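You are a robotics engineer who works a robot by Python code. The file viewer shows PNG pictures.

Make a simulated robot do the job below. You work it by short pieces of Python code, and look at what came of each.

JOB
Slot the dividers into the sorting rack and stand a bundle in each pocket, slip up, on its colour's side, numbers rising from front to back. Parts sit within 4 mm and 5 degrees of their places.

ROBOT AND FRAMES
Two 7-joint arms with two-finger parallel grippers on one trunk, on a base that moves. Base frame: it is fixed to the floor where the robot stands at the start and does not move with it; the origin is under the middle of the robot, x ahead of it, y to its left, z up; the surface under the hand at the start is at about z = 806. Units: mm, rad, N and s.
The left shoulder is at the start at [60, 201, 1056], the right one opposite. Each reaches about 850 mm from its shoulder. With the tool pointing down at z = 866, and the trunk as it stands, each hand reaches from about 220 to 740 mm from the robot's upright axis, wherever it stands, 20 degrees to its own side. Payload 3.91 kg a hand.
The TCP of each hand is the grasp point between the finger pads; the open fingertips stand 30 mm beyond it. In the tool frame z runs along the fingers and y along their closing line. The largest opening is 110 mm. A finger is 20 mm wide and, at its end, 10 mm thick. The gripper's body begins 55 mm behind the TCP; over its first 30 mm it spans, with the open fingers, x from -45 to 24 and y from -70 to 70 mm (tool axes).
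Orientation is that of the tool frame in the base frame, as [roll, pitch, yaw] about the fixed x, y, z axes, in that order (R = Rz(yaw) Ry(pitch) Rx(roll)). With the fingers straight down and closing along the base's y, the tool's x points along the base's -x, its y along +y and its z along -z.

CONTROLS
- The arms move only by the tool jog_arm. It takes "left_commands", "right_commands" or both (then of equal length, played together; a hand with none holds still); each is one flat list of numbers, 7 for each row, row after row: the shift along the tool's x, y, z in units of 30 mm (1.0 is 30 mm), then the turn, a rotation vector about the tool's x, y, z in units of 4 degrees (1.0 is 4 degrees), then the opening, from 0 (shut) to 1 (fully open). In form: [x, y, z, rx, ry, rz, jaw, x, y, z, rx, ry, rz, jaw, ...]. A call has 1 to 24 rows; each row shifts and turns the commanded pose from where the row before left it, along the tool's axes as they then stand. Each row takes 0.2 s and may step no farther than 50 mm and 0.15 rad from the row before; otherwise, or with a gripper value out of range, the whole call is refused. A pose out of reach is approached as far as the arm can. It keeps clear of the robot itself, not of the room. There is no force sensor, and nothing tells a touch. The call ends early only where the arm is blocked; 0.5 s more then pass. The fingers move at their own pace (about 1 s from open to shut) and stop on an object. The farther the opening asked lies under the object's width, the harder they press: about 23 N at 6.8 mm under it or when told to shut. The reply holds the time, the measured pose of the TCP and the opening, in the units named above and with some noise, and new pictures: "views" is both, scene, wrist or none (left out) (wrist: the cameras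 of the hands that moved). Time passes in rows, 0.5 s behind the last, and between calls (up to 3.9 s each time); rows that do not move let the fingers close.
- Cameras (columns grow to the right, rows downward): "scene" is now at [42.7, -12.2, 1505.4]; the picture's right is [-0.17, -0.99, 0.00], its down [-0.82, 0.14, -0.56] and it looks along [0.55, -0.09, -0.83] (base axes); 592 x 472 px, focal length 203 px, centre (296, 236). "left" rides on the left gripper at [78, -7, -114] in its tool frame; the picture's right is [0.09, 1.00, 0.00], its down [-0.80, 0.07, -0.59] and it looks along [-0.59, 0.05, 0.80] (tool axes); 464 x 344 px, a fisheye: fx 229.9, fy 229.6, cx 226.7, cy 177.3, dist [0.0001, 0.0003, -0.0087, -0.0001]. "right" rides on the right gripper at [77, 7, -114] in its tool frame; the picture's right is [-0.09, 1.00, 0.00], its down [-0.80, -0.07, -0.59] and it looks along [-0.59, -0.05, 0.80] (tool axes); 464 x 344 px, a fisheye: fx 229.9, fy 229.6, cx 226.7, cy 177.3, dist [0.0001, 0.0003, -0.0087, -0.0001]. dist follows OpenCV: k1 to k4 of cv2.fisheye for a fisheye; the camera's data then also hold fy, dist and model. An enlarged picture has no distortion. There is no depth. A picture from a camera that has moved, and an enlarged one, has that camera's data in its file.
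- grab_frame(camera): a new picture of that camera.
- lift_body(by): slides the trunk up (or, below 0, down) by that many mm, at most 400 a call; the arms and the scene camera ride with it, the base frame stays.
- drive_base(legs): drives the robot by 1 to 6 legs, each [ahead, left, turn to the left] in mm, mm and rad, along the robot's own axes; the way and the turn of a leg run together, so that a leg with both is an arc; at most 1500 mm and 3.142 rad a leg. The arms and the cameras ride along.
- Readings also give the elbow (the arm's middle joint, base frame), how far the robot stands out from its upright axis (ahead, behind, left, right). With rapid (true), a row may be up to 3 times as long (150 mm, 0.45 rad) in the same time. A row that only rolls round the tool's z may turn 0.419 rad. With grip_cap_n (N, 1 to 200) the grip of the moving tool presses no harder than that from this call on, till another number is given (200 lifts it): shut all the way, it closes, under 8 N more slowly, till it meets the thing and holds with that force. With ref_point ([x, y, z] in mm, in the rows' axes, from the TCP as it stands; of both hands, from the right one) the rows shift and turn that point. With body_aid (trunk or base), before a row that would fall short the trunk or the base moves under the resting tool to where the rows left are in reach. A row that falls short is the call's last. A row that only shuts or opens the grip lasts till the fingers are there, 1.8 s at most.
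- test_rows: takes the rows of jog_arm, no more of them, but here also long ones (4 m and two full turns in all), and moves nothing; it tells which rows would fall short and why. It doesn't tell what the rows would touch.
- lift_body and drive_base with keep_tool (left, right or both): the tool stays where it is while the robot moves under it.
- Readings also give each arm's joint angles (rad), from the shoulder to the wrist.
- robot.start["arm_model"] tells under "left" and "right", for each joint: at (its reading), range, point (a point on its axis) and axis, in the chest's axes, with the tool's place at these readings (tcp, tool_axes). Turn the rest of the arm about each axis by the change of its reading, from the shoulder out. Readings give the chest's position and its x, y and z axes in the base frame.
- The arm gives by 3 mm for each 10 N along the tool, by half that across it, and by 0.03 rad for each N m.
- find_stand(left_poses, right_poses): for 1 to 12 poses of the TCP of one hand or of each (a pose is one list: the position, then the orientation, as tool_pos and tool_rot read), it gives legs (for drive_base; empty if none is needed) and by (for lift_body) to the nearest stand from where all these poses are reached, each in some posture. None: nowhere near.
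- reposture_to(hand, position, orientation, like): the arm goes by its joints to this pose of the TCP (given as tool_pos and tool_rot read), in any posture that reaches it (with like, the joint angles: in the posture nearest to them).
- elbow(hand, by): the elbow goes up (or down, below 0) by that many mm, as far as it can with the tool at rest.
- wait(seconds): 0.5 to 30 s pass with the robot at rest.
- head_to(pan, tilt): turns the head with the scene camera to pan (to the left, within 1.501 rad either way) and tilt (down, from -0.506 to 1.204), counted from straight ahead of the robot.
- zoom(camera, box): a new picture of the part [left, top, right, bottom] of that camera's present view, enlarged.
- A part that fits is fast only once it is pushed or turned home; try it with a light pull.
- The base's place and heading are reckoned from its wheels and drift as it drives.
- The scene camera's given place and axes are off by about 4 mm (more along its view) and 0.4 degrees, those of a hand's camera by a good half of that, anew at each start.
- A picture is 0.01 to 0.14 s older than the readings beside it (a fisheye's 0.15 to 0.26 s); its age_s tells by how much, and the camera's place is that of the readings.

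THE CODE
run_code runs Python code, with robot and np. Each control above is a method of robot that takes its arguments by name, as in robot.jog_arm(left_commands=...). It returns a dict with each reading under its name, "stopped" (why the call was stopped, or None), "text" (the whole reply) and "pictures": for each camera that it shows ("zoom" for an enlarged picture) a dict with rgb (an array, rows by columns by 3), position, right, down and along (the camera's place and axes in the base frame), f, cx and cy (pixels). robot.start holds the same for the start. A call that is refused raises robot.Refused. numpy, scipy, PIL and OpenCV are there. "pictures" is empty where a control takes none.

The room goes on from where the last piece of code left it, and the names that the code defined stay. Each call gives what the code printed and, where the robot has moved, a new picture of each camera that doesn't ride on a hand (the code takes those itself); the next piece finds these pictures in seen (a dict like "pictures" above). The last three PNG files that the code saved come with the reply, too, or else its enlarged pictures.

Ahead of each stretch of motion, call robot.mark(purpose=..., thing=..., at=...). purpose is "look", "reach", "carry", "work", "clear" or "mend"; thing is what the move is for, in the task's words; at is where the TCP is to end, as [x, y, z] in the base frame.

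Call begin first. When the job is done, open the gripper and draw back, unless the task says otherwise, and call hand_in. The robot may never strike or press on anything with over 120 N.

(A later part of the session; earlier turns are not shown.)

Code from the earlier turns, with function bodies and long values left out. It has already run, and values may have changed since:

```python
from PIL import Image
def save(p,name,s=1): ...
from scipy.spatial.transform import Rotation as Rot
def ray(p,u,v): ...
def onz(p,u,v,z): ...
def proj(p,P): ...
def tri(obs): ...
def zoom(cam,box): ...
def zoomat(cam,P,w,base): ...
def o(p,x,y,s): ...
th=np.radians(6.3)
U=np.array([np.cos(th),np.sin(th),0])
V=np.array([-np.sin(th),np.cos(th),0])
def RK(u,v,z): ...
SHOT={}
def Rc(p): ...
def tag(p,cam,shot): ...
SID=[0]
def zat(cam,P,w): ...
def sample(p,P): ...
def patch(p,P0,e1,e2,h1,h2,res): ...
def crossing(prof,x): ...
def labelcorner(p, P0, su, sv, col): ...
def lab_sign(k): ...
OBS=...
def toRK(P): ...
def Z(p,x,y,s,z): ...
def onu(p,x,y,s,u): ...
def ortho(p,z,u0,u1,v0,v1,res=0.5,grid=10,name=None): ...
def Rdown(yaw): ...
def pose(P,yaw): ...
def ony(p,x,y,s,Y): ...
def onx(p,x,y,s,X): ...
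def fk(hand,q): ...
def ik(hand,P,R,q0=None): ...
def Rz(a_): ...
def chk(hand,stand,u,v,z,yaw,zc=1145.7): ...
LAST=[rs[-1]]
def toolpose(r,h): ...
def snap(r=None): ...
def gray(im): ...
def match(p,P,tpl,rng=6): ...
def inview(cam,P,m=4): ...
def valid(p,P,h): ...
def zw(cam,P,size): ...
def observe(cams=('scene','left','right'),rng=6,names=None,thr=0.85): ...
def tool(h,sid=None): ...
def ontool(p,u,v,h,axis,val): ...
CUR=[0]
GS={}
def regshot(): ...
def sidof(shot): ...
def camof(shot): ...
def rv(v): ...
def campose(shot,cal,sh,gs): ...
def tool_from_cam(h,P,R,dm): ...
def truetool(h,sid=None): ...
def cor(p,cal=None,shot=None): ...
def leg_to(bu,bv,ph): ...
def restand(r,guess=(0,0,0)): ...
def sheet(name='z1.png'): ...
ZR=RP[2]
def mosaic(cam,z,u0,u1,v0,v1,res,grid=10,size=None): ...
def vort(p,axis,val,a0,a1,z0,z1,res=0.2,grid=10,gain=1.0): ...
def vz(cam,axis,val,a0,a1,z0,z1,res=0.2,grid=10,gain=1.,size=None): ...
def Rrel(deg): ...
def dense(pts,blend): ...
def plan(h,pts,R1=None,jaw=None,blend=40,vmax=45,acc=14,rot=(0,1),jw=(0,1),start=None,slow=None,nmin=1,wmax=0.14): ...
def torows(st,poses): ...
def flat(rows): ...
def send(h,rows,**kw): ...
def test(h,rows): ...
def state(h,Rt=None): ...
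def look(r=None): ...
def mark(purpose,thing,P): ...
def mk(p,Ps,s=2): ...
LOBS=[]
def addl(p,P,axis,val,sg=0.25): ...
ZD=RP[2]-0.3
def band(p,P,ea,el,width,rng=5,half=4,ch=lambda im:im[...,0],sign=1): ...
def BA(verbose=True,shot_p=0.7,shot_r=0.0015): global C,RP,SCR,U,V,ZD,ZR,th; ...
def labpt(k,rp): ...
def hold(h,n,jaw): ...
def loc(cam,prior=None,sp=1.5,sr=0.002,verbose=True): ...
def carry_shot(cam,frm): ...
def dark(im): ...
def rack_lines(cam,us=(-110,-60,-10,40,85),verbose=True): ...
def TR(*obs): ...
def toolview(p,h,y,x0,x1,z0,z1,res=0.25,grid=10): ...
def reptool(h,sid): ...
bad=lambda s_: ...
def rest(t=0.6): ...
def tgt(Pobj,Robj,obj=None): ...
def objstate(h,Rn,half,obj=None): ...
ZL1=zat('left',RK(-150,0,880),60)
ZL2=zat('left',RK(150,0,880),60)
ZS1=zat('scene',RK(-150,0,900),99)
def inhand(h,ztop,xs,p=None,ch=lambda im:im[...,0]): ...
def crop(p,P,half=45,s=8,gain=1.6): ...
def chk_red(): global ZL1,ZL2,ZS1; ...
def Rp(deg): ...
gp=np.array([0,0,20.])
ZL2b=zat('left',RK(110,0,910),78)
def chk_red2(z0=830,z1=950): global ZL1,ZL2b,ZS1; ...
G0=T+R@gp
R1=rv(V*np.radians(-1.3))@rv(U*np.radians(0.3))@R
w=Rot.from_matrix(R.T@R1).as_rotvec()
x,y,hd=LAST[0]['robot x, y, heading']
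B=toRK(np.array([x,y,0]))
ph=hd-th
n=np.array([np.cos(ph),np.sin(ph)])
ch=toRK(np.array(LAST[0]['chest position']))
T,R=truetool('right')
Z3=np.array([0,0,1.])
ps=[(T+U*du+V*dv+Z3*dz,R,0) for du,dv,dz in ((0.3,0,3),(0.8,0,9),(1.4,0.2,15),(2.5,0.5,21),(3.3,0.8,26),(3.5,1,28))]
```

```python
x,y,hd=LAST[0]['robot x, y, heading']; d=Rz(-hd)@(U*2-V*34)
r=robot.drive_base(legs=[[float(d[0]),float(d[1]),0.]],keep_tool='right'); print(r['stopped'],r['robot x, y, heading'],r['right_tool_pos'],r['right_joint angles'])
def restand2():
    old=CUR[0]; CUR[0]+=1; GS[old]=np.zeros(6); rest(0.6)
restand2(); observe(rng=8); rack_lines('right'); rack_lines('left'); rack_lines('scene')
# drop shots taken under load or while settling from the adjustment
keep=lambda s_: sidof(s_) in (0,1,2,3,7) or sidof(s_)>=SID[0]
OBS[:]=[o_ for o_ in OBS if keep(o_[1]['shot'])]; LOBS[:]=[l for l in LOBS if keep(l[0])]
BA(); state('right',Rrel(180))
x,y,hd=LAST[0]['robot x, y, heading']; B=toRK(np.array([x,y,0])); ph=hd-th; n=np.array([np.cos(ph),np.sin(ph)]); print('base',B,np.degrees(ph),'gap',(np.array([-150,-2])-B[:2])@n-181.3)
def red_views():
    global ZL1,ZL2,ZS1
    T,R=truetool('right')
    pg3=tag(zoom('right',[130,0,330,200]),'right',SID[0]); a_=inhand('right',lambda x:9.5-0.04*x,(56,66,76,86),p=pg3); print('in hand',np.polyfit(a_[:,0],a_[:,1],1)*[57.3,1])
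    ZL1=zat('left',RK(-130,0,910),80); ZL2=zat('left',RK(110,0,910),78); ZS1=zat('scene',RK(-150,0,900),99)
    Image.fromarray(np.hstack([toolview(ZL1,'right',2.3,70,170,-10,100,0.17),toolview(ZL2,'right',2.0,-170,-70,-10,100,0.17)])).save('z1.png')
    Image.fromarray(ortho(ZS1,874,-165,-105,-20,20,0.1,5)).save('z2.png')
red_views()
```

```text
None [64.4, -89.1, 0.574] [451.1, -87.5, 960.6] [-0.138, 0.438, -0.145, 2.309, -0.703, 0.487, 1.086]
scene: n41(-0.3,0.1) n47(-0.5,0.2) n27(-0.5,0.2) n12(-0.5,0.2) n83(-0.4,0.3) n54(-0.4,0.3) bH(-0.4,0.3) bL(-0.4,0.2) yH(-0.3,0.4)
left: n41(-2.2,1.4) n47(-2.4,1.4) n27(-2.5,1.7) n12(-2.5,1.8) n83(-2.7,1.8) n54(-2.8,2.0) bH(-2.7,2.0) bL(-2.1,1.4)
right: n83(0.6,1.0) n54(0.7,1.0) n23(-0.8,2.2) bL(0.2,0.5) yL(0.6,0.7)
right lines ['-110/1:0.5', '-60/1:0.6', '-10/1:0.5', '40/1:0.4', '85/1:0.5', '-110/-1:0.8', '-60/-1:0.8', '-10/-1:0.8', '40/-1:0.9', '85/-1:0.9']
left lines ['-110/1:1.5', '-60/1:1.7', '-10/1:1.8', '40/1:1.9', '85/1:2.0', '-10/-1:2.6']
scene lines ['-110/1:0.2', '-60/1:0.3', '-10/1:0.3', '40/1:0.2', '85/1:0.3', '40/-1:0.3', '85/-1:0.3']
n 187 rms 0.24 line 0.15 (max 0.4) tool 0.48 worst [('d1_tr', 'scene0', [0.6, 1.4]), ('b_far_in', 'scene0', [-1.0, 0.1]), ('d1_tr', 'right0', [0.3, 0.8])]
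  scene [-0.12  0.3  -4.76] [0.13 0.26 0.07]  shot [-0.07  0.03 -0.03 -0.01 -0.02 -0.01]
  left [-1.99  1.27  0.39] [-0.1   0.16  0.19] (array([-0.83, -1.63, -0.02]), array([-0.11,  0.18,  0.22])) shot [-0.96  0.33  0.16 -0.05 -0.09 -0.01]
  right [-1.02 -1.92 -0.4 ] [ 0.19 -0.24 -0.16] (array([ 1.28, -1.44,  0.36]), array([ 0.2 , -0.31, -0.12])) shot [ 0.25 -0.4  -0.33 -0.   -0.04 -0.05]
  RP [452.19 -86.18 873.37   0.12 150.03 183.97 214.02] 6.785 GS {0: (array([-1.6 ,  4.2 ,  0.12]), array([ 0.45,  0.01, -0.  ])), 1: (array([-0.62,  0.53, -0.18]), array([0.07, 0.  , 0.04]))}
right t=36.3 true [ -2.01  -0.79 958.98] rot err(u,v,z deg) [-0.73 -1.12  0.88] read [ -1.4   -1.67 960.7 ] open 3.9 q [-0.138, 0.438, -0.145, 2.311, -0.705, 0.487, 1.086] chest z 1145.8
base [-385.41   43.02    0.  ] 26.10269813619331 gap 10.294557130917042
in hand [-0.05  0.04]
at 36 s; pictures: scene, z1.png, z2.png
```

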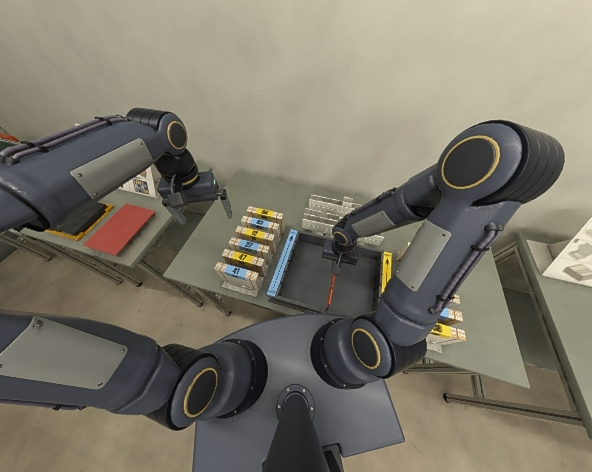

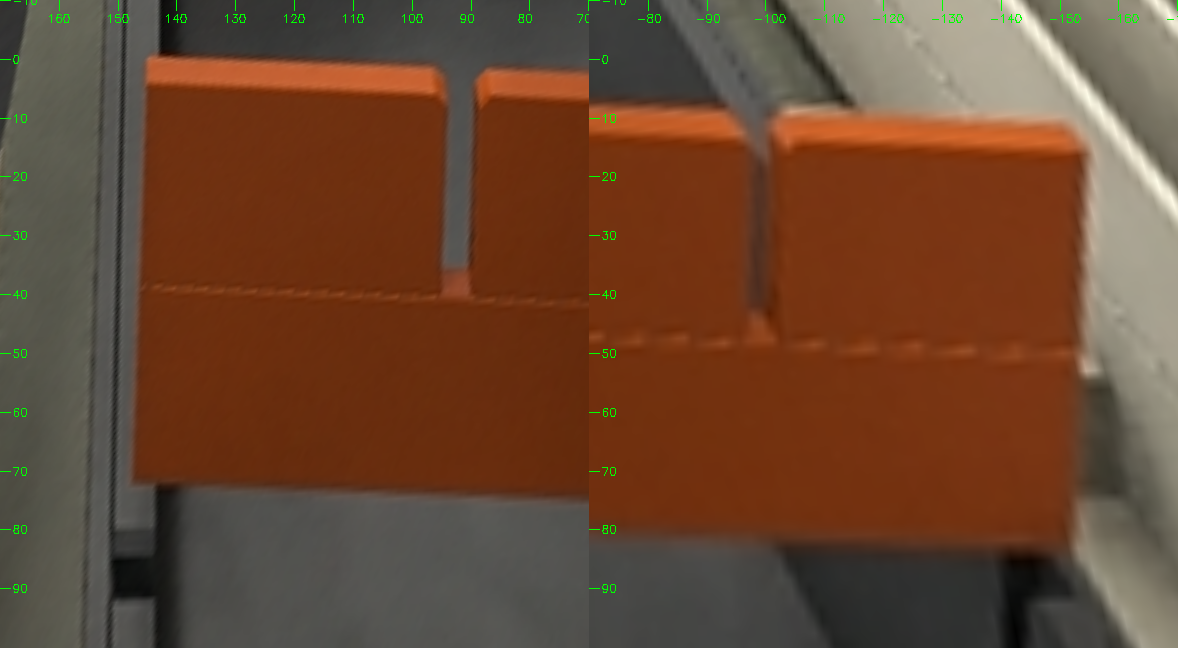

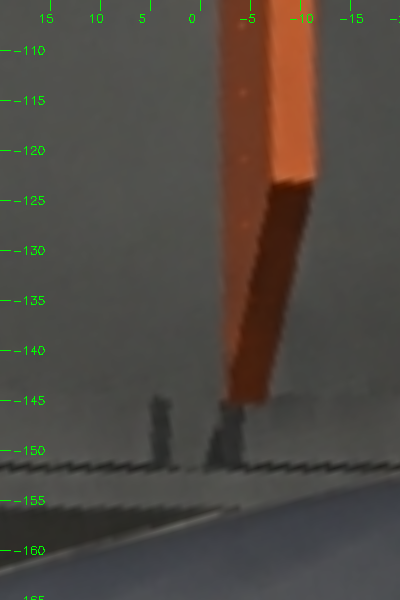

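```python
OBJ=[np.array([-2.35,0.05,77.8]),rv([0,np.radians(2.14),0])]
objstate('right',Rrel(180),149.5)
mark('carry','red long divider',RK(0,0,883))
P1,Rt=tgt(RK(0,0,ZR+5),Rrel(180)); T,R=truetool('right'); w=Rot.from_matrix(R.T@Rt).as_rotvec()
ps=[((T+P1)/2,R@rv(w/2),0),(P1,Rt,0)]+[(P1-Z3*dz,Rt,0) for dz in (2,5,9,13,17)]
r=send('right',torows((T,R),ps)); rest(0.6); chk_red2(830,950); objstate('right',Rrel(180),149.5)
```

```text
obj bottom [  1.86  -1.68 881.25] ends [-147.6    -3.92  883.94] [151.32   0.55 878.56] rot err [-0.74  1.02  0.86]
right: n54(1.9,-0.8) n23(1.5,-1.3)
right lines ['-110/1:-0.9', '-60/1:-0.8', '-10/1:-0.9', '40/1:-0.9', '85/1:-0.8', '-110/-1:-0.1', '-60/-1:-0.3', '-10/-1:-0.4', '40/-1:-0.6', '85/-1:-0.7']
loc right18 2 10 shot [ 0.5  -0.84 -0.98  0.05  0.03 -0.05] rms 0.28 max 0.8
right t=39.2 true [ -4.86  -0.66 939.16] rot err(u,v,z deg) [ 0.13  0.01 -0.08] read [ -4.62  -0.78 939.5 ] open 3.9 q [-0.176, 0.504, -0.22, 2.339, -0.787, 0.367, 1.183] chest z 1145.8
grip [ -4.11  -0.61 919.17] encoder [ -3.    -2.11 939.47]
in hand [-0.13  0.07]
  obj bottom [  0.38  -0.44 861.5 ] ends [-149.12   -0.23  861.52] [149.88  -0.65 861.47] rot err [ 0.13  0.01 -0.08]
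at 39 s; pictures: scene, z2.png
```

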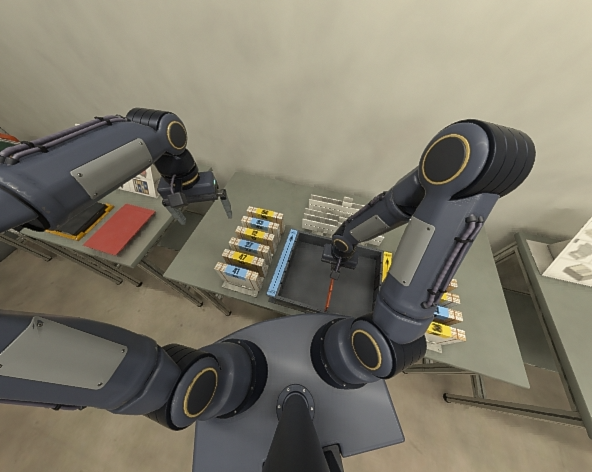

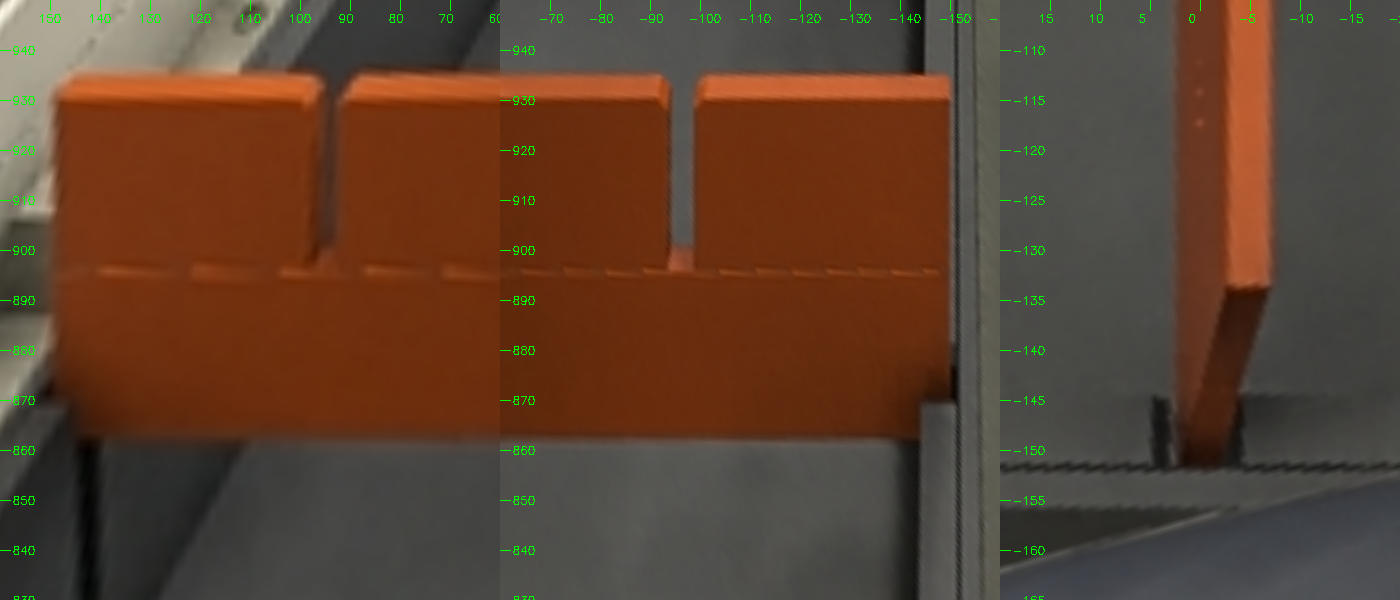

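```python
Pt,Rt=tgt(RK(0.3,-0.1,803.8),Rrel(180))
st,ps=plan('right',[Pt],Rt,vmax=11,acc=5)
rows=torows(st,ps); print(len(rows),test('right',rows))
r=send('right',rows); rest(0.5); chk_red2(795,905); objstate('right',Rrel(180),149.5)
```

```text
7 every row is in reach
right: n23(1.3,-0.2)
right lines ['-10/1:-0.2', '40/1:-0.2', '85/1:-0.2', '-10/-1:-0.3', '40/-1:-0.3', '85/-1:-0.2']
loc right19 1 6 shot [ 0.23 -1.15 -1.    0.03 -0.   -0.04] rms 0.26 max 0.5
right t=41.5 true [ -5.57  -0.37 881.69] rot err(u,v,z deg) [ 0.    0.08 -0.05] read [ -3.7  -3.2 880.8] open 3.9 q [-0.284, 0.766, -0.422, 2.313, -0.895, 0.098, 1.321] chest z 1145.8
grip [ -4.86  -0.37 861.7 ] encoder [ -3.47  -1.49 882.16]
in hand [-0.18  0.06]
Traceback (most recent call last):
  File "code51", line 5, in <module>
    r=send('right',rows); rest(0.5); chk_red2(795,905); objstate('right',Rrel(180),149.5)
                                     ~~~~~~~~^^^^^^^^^
  File "code45", line 15, in chk_red2
    Image.fromarray(np.hstack([vort(ZL2b,'v',2.0,60,160,z0,z1,0.2),vort(ZL1,'v',2.0,-160,-60,z0,z1,0.2),ortho(ZS1,874,-165,-105,-20,20,0.1,5)])).save('z2.png')
                    ~~~~~~~~~^^^^^^^^^^^^^^^^^^^^^^^^^^^^^^^^^^^^^^^^^^^^^^^^^^^^^^^^^^^^^^^^^^^^^^^^^^^^^^^^^^^^^^^^^^^^^^^^^^^^^^^^^^^^^^^^^^
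ValueError: all the input array dimensions except for the concatenation axis must match exactly, but along dimension 0, the array at index 0 has size 550 and the array at index 2 has size 600
at 41 s; pictures: scene, 828_zoom.png, 829_zoom.png, 830_zoom.png
```

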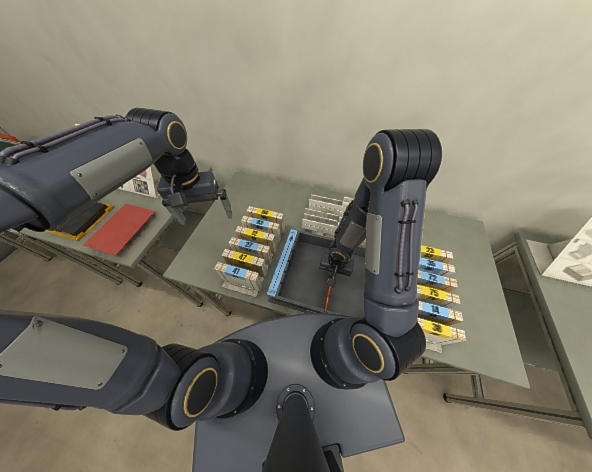

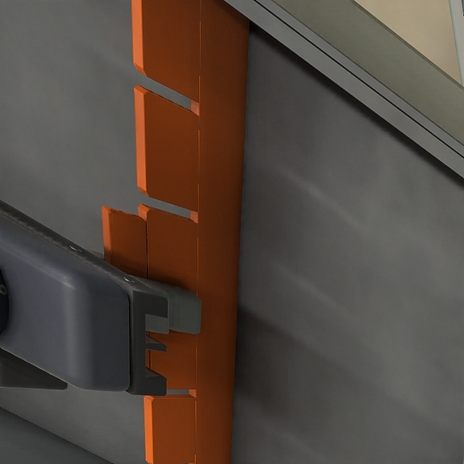

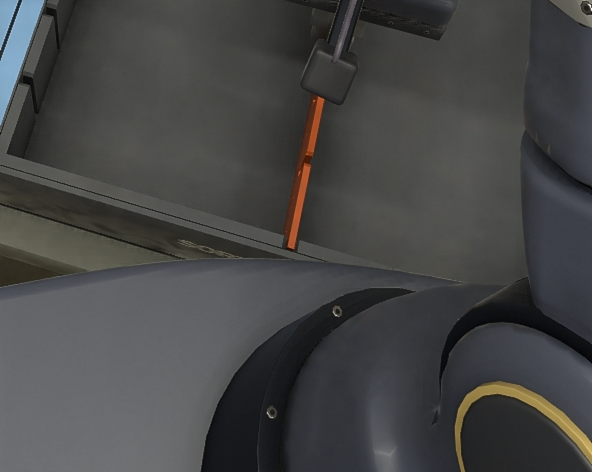

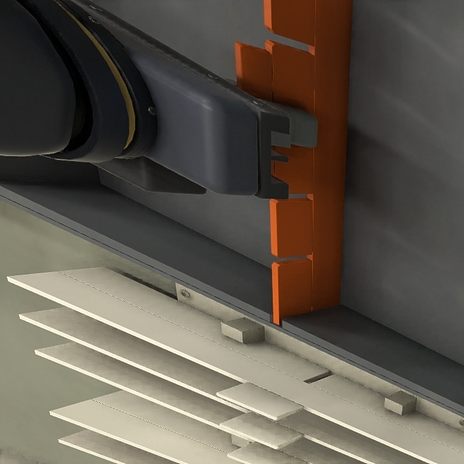

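```python
def hs(ims):
    H=max(i.shape[0] for i in ims); return np.hstack([np.pad(i,((0,H-i.shape[0]),(0,0),(0,0))) for i in ims])
def out(ims,name='z1.png'): Image.fromarray(hs(ims)).save(name)
objstate('right',Rrel(180),149.5)
ZL1=zat('left',RK(-120,0,860),78)
out([vort(ZL2b,'v',2.0,70,160,795,890,0.16,gain=1.5),vort(ZL1,'v',2.0,-160,-70,795,890,0.16,gain=1.5),ortho(ZS1,873.3,-165,-75,-20,20,0.15,5)])
```

```text
obj bottom [ -0.43  -0.32 804.02] ends [-149.93   -0.19  804.23] [149.07  -0.46 803.81] rot err [ 0.    0.08 -0.05]
at 41 s; pictures: z1.png
```

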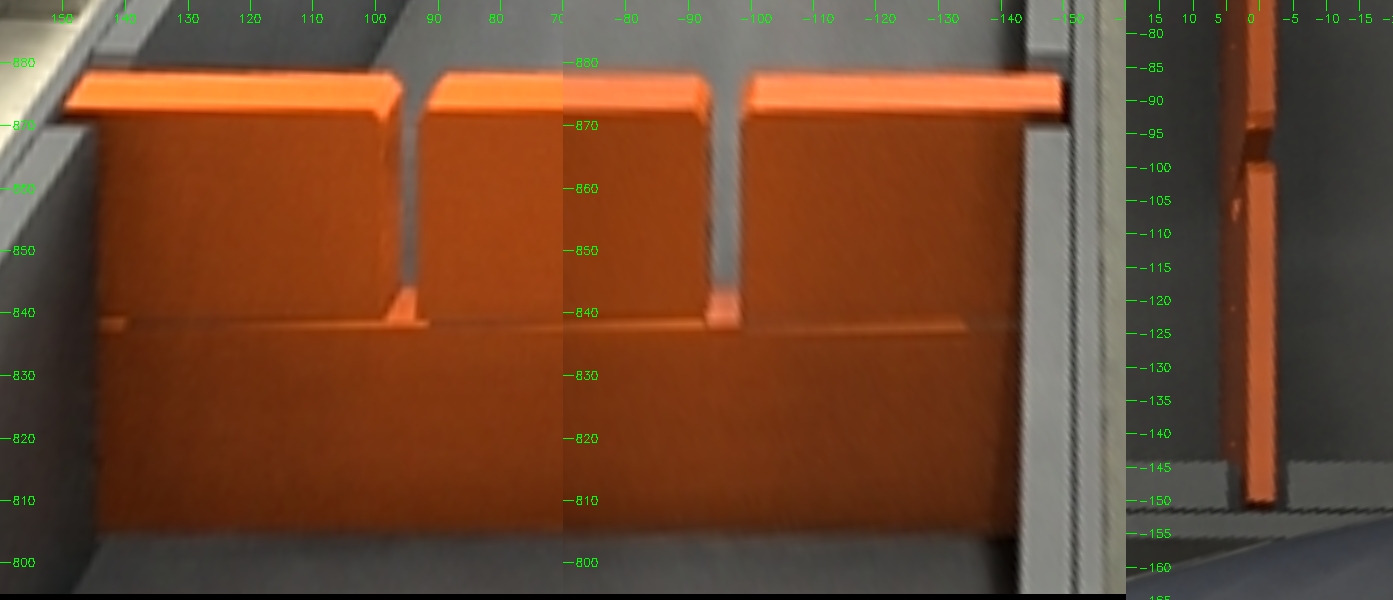

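```python
CMD={}
def sync(h): CMD[h]=truetool(h)
_send0=send
def send(h,rows,**kw):
    r=_send0(h,rows,**kw)
    if h in CMD:
        P,R=CMD[h]
        for w in rows: P=P+R@np.array(w[:3])*30; R=R@rv(np.radians(np.array(w[3:6])*4))
        CMD[h]=(P,R)
    return r
def mv(h,pts,R1=None,**kw):
    st,ps=plan(h,pts,R1,start=CMD[h],**kw); return torows(st,ps)
def seq(h,poses): return torows(CMD[h],poses)
def dev(h):
    T,R=truetool(h); P,Rc_=CMD[h]; print('  true-cmd',toRK(T)-toRK(P),Rz(-th)@np.degrees(Rot.from_matrix(R@Rc_.T).as_rotvec()))
sync('right'); P,R=CMD['right']
mark('work','red long divider',P-Z3*2.5)
r=send('right',seq('right',[(P-Z3*2.5,R,0)])); look(r); carry_shot('right',SID[0]-1); dev('right')
mark('clear','red long divider',RK(0,0,950))
P,R=CMD['right']; r=send('right',hold('right',1,18/110))
mark('reach','white cross divider',RK(381,-16,888))
g=toRK(P)
rows=mv('right',[RK(g[0],g[1],985),RK(381,-16,985),RK(381,-16,945)],Rrel(-90),blend=[(45,70),(90,32)],rot=(0.13,0.85),slow=[(0,25,20)])
print(len(rows),test('right',rows))
r=send('right',rows); rest(0.5); state('right',Rrel(-90)); dev('right')
def stand_meas(u0,others,vs=(-105,-80,-55)):
    pw=tag(zoom('right',[130,0,330,200]),'right',SID[0]); res={}
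    for u in [u0]+others:
        res[u]=np.array([band(pw,RK(u,v,ZD),U,V,4,rng=5) for v in vs]); print(u,res[u][:,0],res[u][:,1])
    return pw,res
pw,res=stand_meas(381,[349])
out([ortho(pw,ZD,335,410,-130,70,0.2,10)])
carry_shot('left',SID[0]-2); carry_shot('scene',SID[0]-2)
out([mosaic('scene',ZD,-160,160,-30,30,0.3)[0],mosaic('left',ZD,-160,160,-30,30,0.3)[0]],'z2.png')
```

```text
true-cmd [-0.04 -0.07  2.38] [0.04 0.01 0.03]
18 every row is in reach
right t=47.9 true [377.25 -16.03 945.73] rot err(u,v,z deg) [-0.24 -0.04 -0.13] read [378.82 -16.39 947.6 ] open 18.0 q [0.358, 1.215, 0.304, 0.525, -0.641, 1.358, -1.257] chest z 1145.3
  true-cmd [-3.75 -0.03  0.73] [-0.24 -0.04 -0.13]
381 [-3.75 -3.74 -3.72] [4.1  4.16 4.1 ]
349 [-4.02 -4.03 -3.98] [4.   4.   3.96]
at 48 s; pictures: scene, z1.png, z2.png
```

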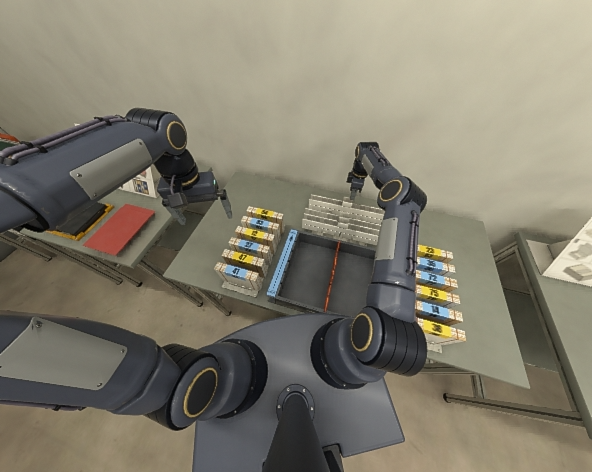

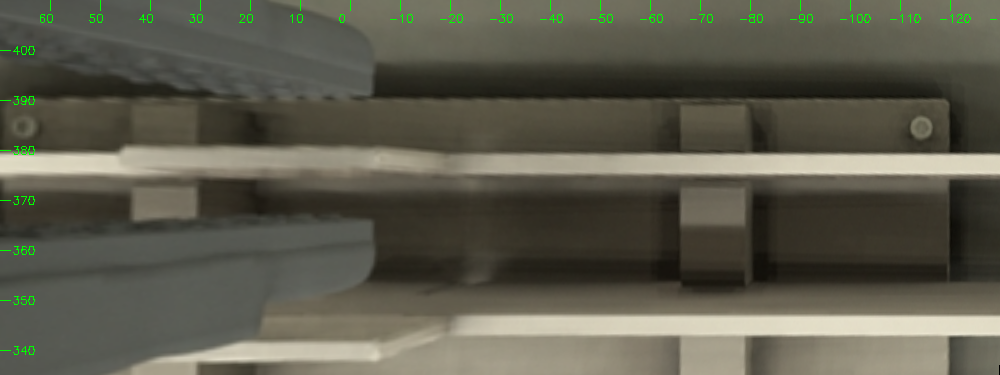

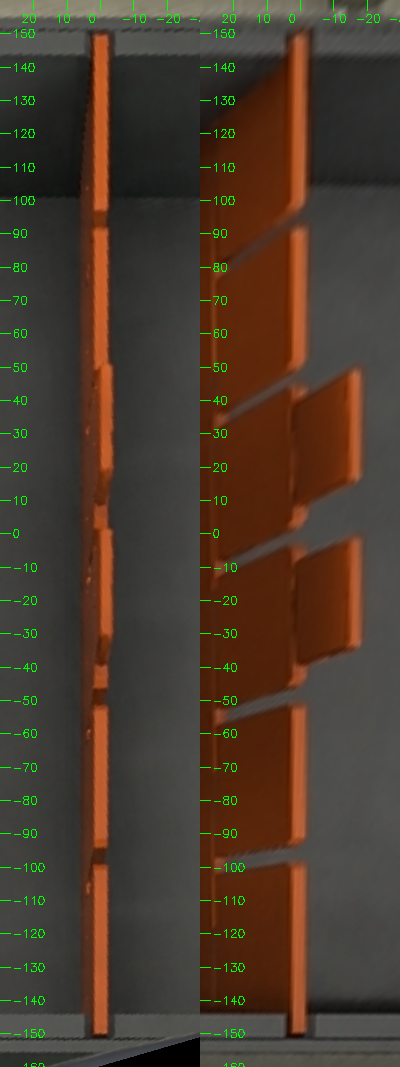

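```python
def stand_loc(u0,others,v0=0.,yaw0=0.):
    pw=tag(zoom('right',[130,0,330,200]),'right',SID[0])
    for u in [u0]+others:
        for v in (-115,-90,-55,-35):
            uu=u+(np.tan(np.radians(-yaw0))*v if u==u0 else 0)
            P=RK(uu,v,ZD)
            if not valid(pw,P,9): continue
            c_,w_,g_=band(pw,P,U,V,4,rng=5.5)
            if g_>3 and abs(w_-4)<0.5: addl(pw,P+U*c_,'u',uu,0.15)
    loc('right',sp=3,verbose=False)
    P=RK(u0,v0,ZD+31.3); c_,w_,g_=band(pw,P,V,U,43.5,rng=4,half=1); print('tab',round(c_,2),round(w_,2),round(g_,1))
    im=ortho(pw,ZD+31.3,u0-15,u0+15,-50,50,0.1,5)
    return c_,im
c_,im=stand_loc(381,[349]); state('right',Rrel(-90)); dev('right'); out([im])
```

```text
tab -0.58 42.27 0.5
right t=47.9 true [380.98 -16.05 944.25] rot err(u,v,z deg) [-0.24 -0.05 -0.11] read [378.82 -16.39 947.6 ] open 18.0 q [0.358, 1.215, 0.304, 0.525, -0.641, 1.358, -1.257] chest z 1145.3
  true-cmd [-0.02 -0.05 -0.75] [-0.24 -0.05 -0.11]
at 48 s; pictures: z1.png
```

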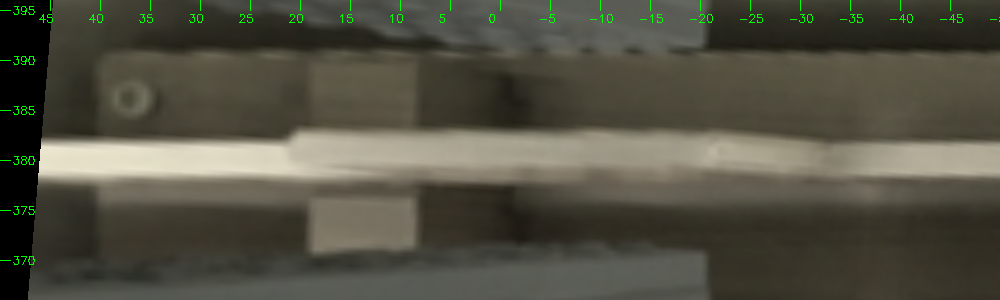

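```python
HB=83.7 # bottom edge below the TCP
def pick_white(u0,v0,du=0,dv=0,yaw=0):
    P,R=CMD['right']; Rg=Rrel(-90+yaw); G=RK(u0+du,v0-16+dv,888.5)
    rows=mv('right',[G+Z3*35,G],Rg,blend=10,vmax=25,acc=10,rot=(0,.4))+hold('right',1,0)
    r=send('right',rows); print('grip',r['right_opening'],r['time']); return r
def carry_white(us,zb,yaw=0):
    g=toRK(CMD['right'][0]); mark('carry','white cross divider',RK(us,-16,888))
    rows=mv('right',[RK(g[0],g[1],1003),RK(us,-16,1003),RK(us,-16,zb+HB)],Rrel(-90+yaw),blend=[(28,40),(70,25)],slow=[(0,30,18)],acc=12,rot=(.3,.7))
    print(len(rows),test('right',rows)); r=send('right',rows); rest(0.5)
r=pick_white(381,0); carry_white(96,ZR+7)
state('right',Rrel(-90)); dev('right')
pw=tag(zoom('right',[60,0,400,200]),'right',SID[0]); save(pw,'z1.png',2)
save(zat('left',RK(96,0,900),200),'z2.png',2)
save(zat('scene',RK(96,0,900),130),'z3.png',2)
```

```text
grip 4.0 49.9
13 every row is in reach
right t=53.4 true [ 97.18 -16.27 962.91] rot err(u,v,z deg) [-0.26 -0.07 -0.24] read [ 96.46 -17.94 963.6 ] open 3.9 q [0.38, 0.527, 0.284, 1.991, -0.766, 0.747, -0.648] chest z 1144.6
  true-cmd [ 1.18 -0.27 -1.16] [-0.26 -0.07 -0.24]
at 53 s; pictures: scene, z1.png, z2.png, z3.png
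```

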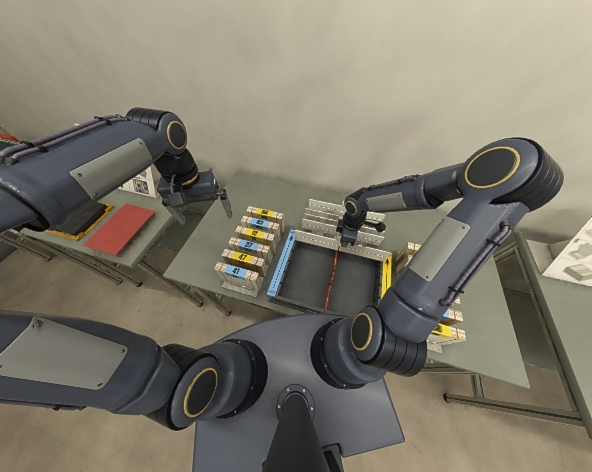

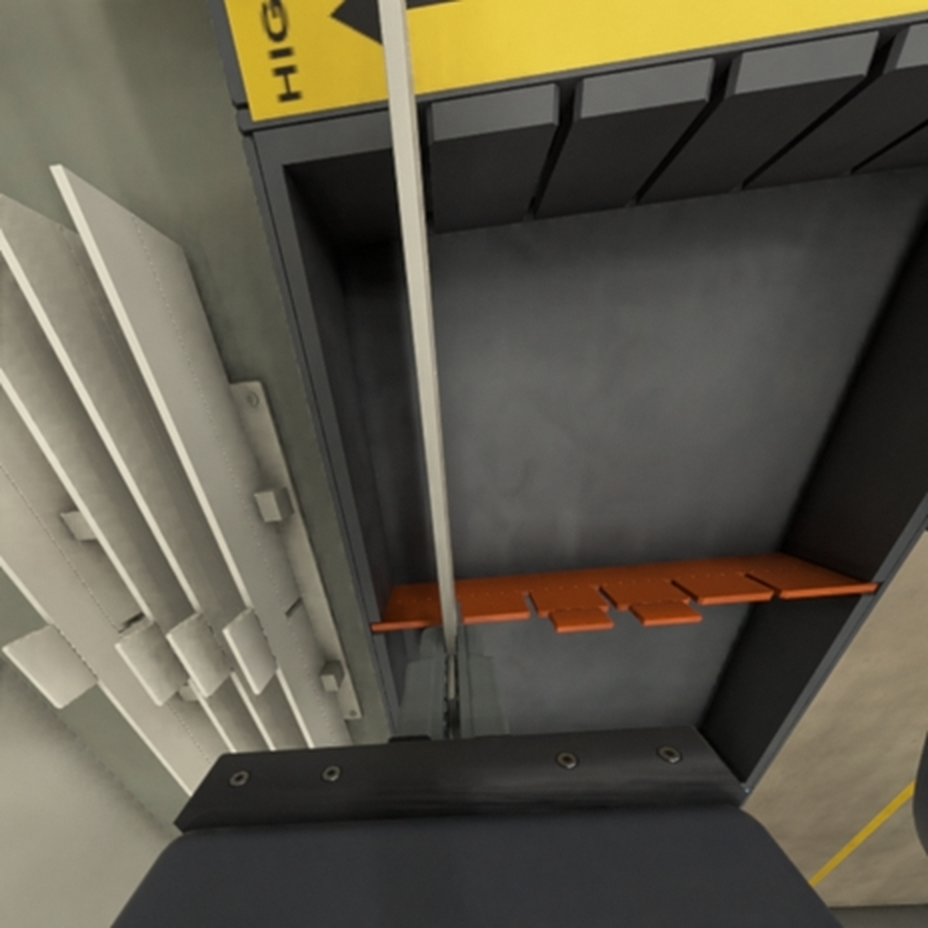

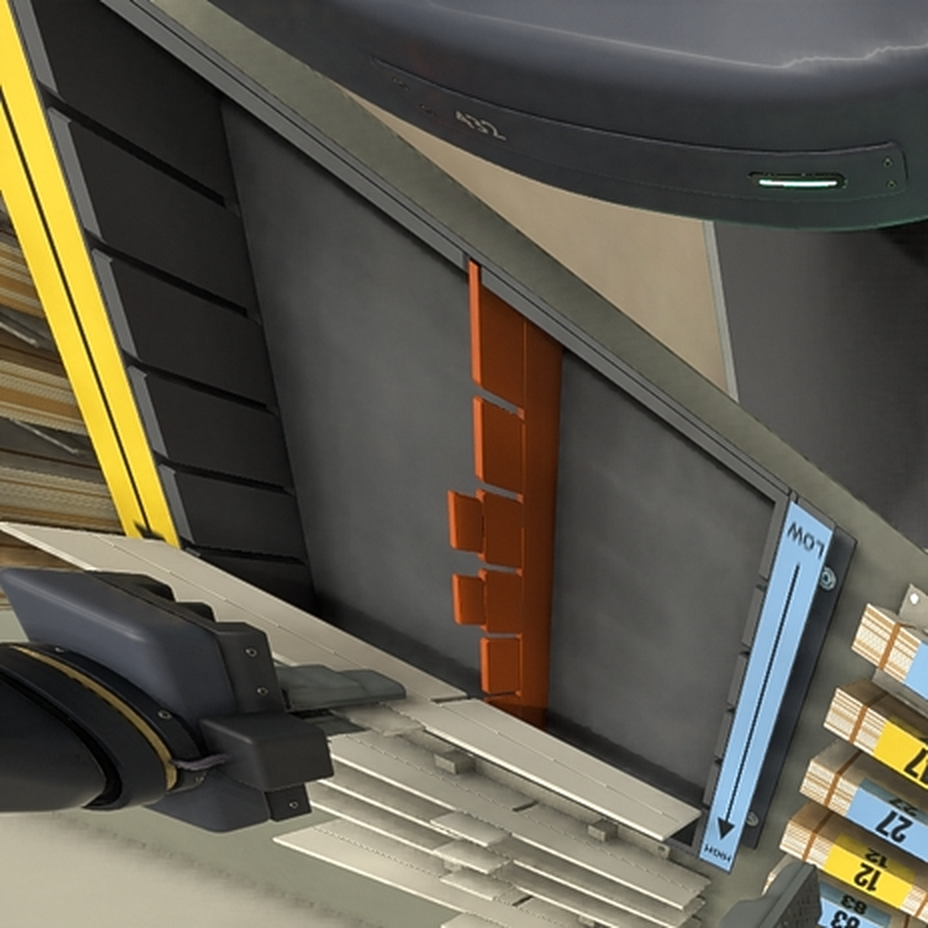

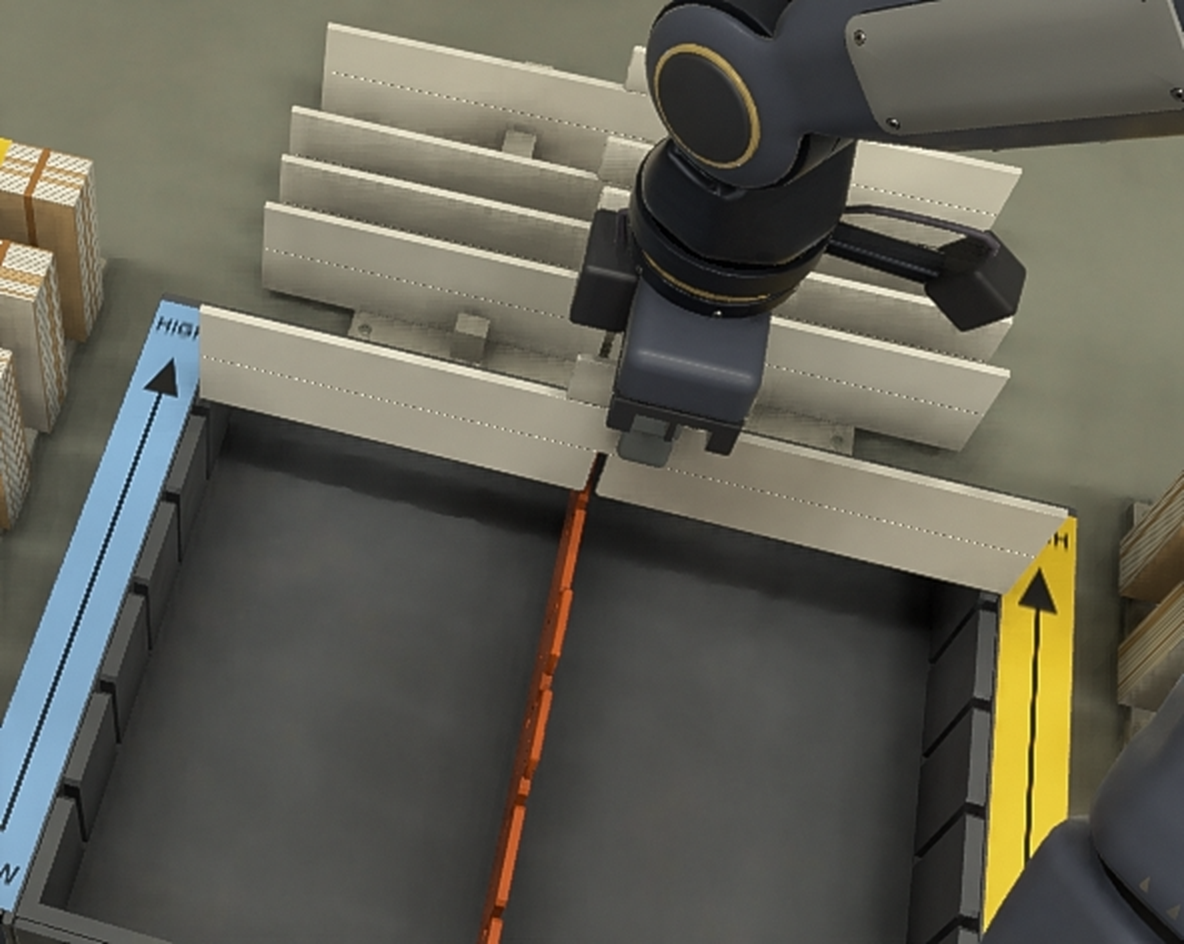

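```python
def edge(p,P,ea,el,sign,rng=3,half=5,ch=lambda im:im.mean(-1)):
    im,aa,bb=patch(p,P,ea,el,rng+1,half,0.1); g=np.gradient(ch(im).mean(0))*sign
    i=g[10:-10].argmax()+10; lo,hi=max(i-10,0),min(i+11,len(g)); w=np.clip(g[lo:hi]-0.3*g[i],0,None)
    return (w*aa[lo:hi]).sum()/max(w.sum(),1e-9),g[i]
def ref_loc():
    import io,contextlib
    with contextlib.redirect_stdout(io.StringIO()):
        for c_ in ('scene','left'):
            carry_shot(c_,LASTLOC.get(c_,SID[0]-1)); pr=SHOT[c_+str(SID[0])].copy()
            observe(cams=(c_,)); rack_lines(c_,us=(-100,0,80)); loc(c_,pr); LASTLOC[c_]=SID[0]
LASTLOC={'scene':17,'left':17}
ref_loc()
for c_ in ('scene','left'):
    for u,sg in ((143.5,1),(-143.5,-1)):
        o_=[]
        for v in (-120,-60,60,120):
            P=RK(u,v,ZR); z=zat(c_,P,zw(c_,P,60))
            if valid(z,P,6): o_.append(edge(z,P,U,V,sg))
        print(c_,u,np.array(o_).T)
o_=[]
for v in (-160,-120,-80,-40):
    for u,sg in ((143.5,1),(-143.5,-1)):
        P=RK(u,v,ZR)
        if valid(pw,P,6): print('hand',u,v,np.array(edge(pw,P,U,V,sg)))
zs=zat('scene',RK(96,90,900),99); zs2=zat('scene',RK(96,-90,900),99)
out([vort(zs,'u',94,150,200,865,955,0.15,5),vort(zs,'u',94,-25,25,865,955,0.15,5),vort(zs2,'u',94,-200,-150,865,955,0.15,5)])
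out([ortho(pw,ZR,-160,160,-210,30,0.3,10)],'z2.png')
```

```text
scene 143.5 [[-1.02  2.8   1.14 -0.2 ]
 [ 0.01  0.02  0.08  0.05]]
scene -143.5 [[-2.11 -0.7  -0.69 -0.67]
 [ 0.08  1.55  2.06  2.14]]
left 143.5 [[ 3.82  1.33  3.45  3.42]
 [-0.27  0.95  4.06  4.31]]
left -143.5 [[-0.56 -0.58]
 [11.06  8.65]]
hand 143.5 -160 [-1.54  3.13]
hand 143.5 -120 [-1.42  1.84]
hand 143.5 -80 [-1.41  1.62]
hand 143.5 -40 [-1.43  1.36]
at 53 s; pictures: z1.png, z2.png
```

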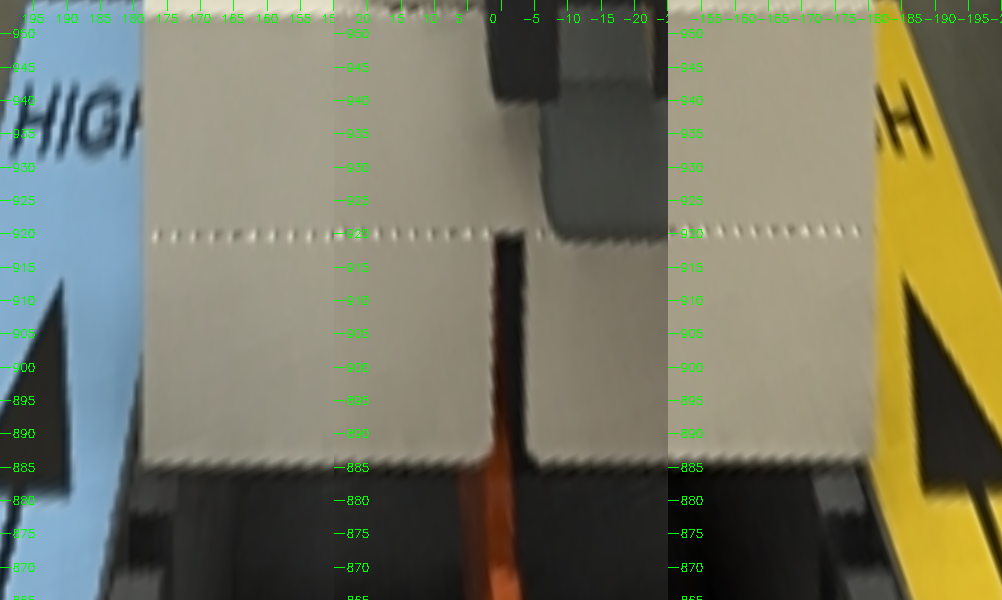

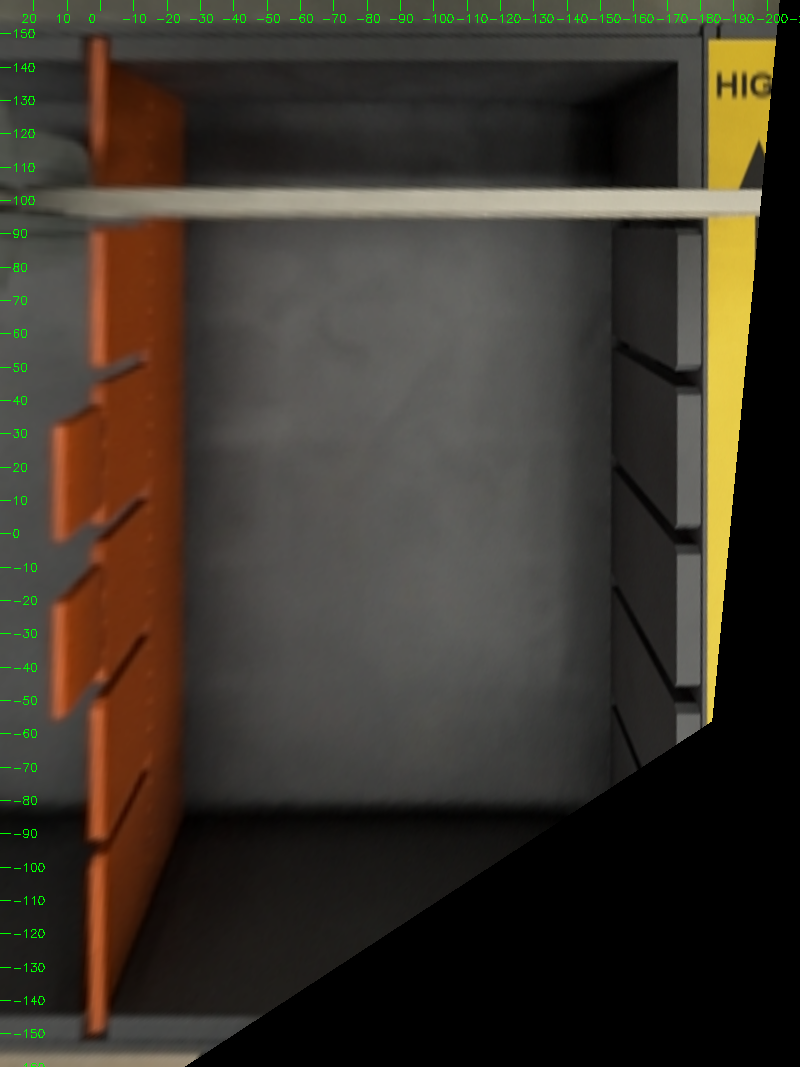

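```python
U0=-0.35 # the slots' middle in my rack frame
def hand_rack_loc(h='right',side=-1,verbose=True):
    s_=h+str(SID[0]); LOBS[:]=[l for l in LOBS if l[0]!=s_]
    pw=tag(zoom(h,[60,0,400,200]),h,SID[0]); pw2=tag(zoom(h,[0,0,464,200]),h,SID[0]); T,R=truetool(h); uh=toRK(T)[0]
    for it in range(2):
        LOBS[:]=[l for l in LOBS if l[0]!=s_]; rng=3.5 if it==0 else 1.5; n_=0
        for v in (-165,-130,-95,-60,-30):
            for u,sg in ((143.45,1),(-144.15,-1)):
                P=RK(u,-side*v,ZR); p=pw if valid(pw,P,7) else pw2
                if not valid(p,P,7) or abs(u-uh)<12: continue
                c_,g_=edge(p,P,U,V,sg,rng)
                if g_>0.6: addl(p,P+U*c_,'u',u,0.2+abs(u-uh)/800)
        for u in (-120,-72,-24,24,72,120):
            P=RK(u,184*side,ZR); p=pw if valid(pw,P,6) else pw2
            if not valid(p,P,6): continue
            c_,g_=edge(p,P,V*side,U,1,rng,ch=lambda im:np.abs(im[...,0]-im[...,2]))
            if g_>2: addl(p,P+V*side*c_,'v',184*side,0.2)
        for u in (-120,-72,72,120):
            P=RK(u,VRED,ZR-1.0); p=pw if valid(pw,P,8) else pw2
            if not valid(p,P,8): continue
            c_,w_,g_=band(p,P,V,U,4,rng=rng)
            if g_>1.5 and abs(w_-4)<0.7: addl(p,P+V*c_,'v',VRED,0.35)
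        loc(h,sp=2.5,sr=0.0015,verbose=verbose and it==1)
    return pw
zz1=zat('scene',RK(-70,0,873),99)
print([np.round(band(zz1,RK(u,0,ZR-1),V,U,4,rng=2),2) for u in (-120,-72,72)])
VRED=-0.2
pw=hand_rack_loc(); state('right',Rrel(-90)); dev('right')
a_=inhand('right',15.7,(40,60,80,100,120,135),p=pw); print(a_); print('in hand',np.polyfit(a_[:,0],a_[:,1],1)*[57.3,1])
def white_views(cam='scene'):
    T,R=truetool('right'); ims=[]
    for x0,x1 in ((-215,-165),(-40,10),(140,190)):
        P=T+R@[(x0+x1)/2,2,60]; z=zat(cam,P,99 if cam=='scene' else 78); ims.append(toolview(z,'right',2.1,x0,x1,5,100,0.15,5)[:,::1])
    return ims[::-1]
out(white_views()+white_views('left')[1:])
```

```text
[array([-0.2 ,  3.98, 10.3 ]), array([-0.21,  4.04, 11.16]), array([-0.23,  3.97,  7.87])]
loc right22 0 17 shot [-1.39 -0.66 -1.32  0.01  0.04 -0.06] rms 0.49 max 1.1
right t=53.4 true [ 98.36 -17.71 963.56] rot err(u,v,z deg) [-0.27 -0.08 -0.16] read [ 96.46 -17.94 963.6 ] open 3.9 q [0.38, 0.527, 0.284, 1.991, -0.766, 0.747, -0.648] chest z 1144.6
  true-cmd [ 2.36 -1.71 -0.51] [-0.27 -0.08 -0.16]
[[ 40.     0.69   5.22   6.67]
 [ 60.     0.61   5.1    5.25]
 [ 80.     0.52   5.16   6.45]
 [100.     0.46   5.33   8.93]
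 [120.     0.41   5.48  13.59]
 [135.    -0.21   3.9    4.99]]
in hand [-0.43  1.08]
at 53 s; pictures: z1.png
```

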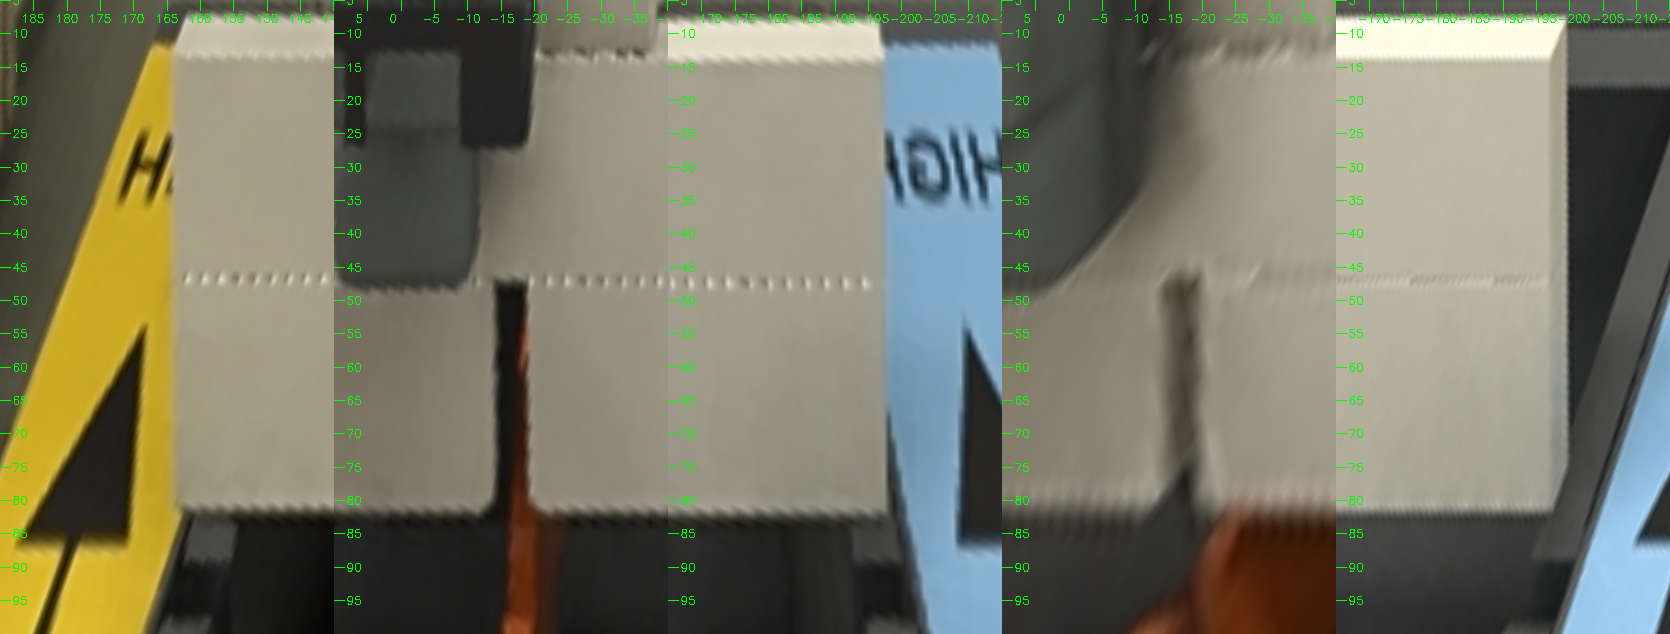

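```python
OBJ=[np.array([-16.7,0,82.]),np.eye(3)]
def white_enter(us,depth=12):
    global Rt
    sync('right'); T,R=CMD['right']; objstate('right',Rrel(-90),181)
    zb=(T+R@OBJ[0])[2]
    P1,Rt=tgt(RK(us+U0,VRED,min(zb,max(ZR+4,zb-3))),Rrel(-90)); w=Rot.from_matrix(R.T@Rt).as_rotvec()
    ps=[(T+(P1-T)*.6,R@rv(w*.6),0),(P1,Rt,0)]
    P2,_=tgt(RK(us+U0,VRED,ZR+3),Rrel(-90))
    if P1[2]-P2[2]>5:
        n_=int(np.ceil((P1[2]-P2[2])/8)); ps+=[(P1+(P2-P1)*(k+1)/n_,Rt,0) for k in range(n_)]; P1=P2
    Pe,_=tgt(RK(us+U0,VRED,ZR-depth),Rrel(-90)); ps+=[(P1+(Pe-P1)*f,Rt,0) for f in (.15,.35,.6,.82,1)]
    send('right',seq('right',ps)); rest(0.5); ref_loc(); hand_rack_loc(); state('right',Rt); dev('right'); objstate('right',Rrel(-90),181)
    out(rack_views(us))
def rack_views(us,z0=845,z1=945):
    ims=[]
    for v0,v1 in ((150,200),(-25,25),(-200,-150)):
        z=zat('scene',RK(us,(v0+v1)/2,880),99); ims.append(vort(z,'u',us+U0-2,v0,v1,z0,z1,0.15,5))
    return ims
white_enter(96)
```

```text
obj bottom [ 98.52  -1.4  881.49] ends [  98.01 -182.4   882.34] [ 99.03 179.6  880.64] rot err [-0.27 -0.08 -0.16]
loc right23 0 15 shot [-3.96  0.72  0.67 -0.01 -0.09  0.04] rms 0.38 max 1.0
right t=55.5 true [ 95.32 -16.94 944.15] rot err(u,v,z deg) [-0.01 -0.16  0.06] read [ 94.99 -16.76 944.6 ] open 3.9 q [0.372, 0.569, 0.253, 2.007, -0.812, 0.688, -0.611] chest z 1144.6
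  true-cmd [-0.33 -0.04  0.78] [-0.01 -0.16  0.06]
  obj bottom [ 95.53  -0.25 862.15] ends [  95.72 -181.25  862.17] [ 95.34 180.75 862.12] rot err [-0.01 -0.16  0.06]
at 56 s; pictures: scene, z1.png
```

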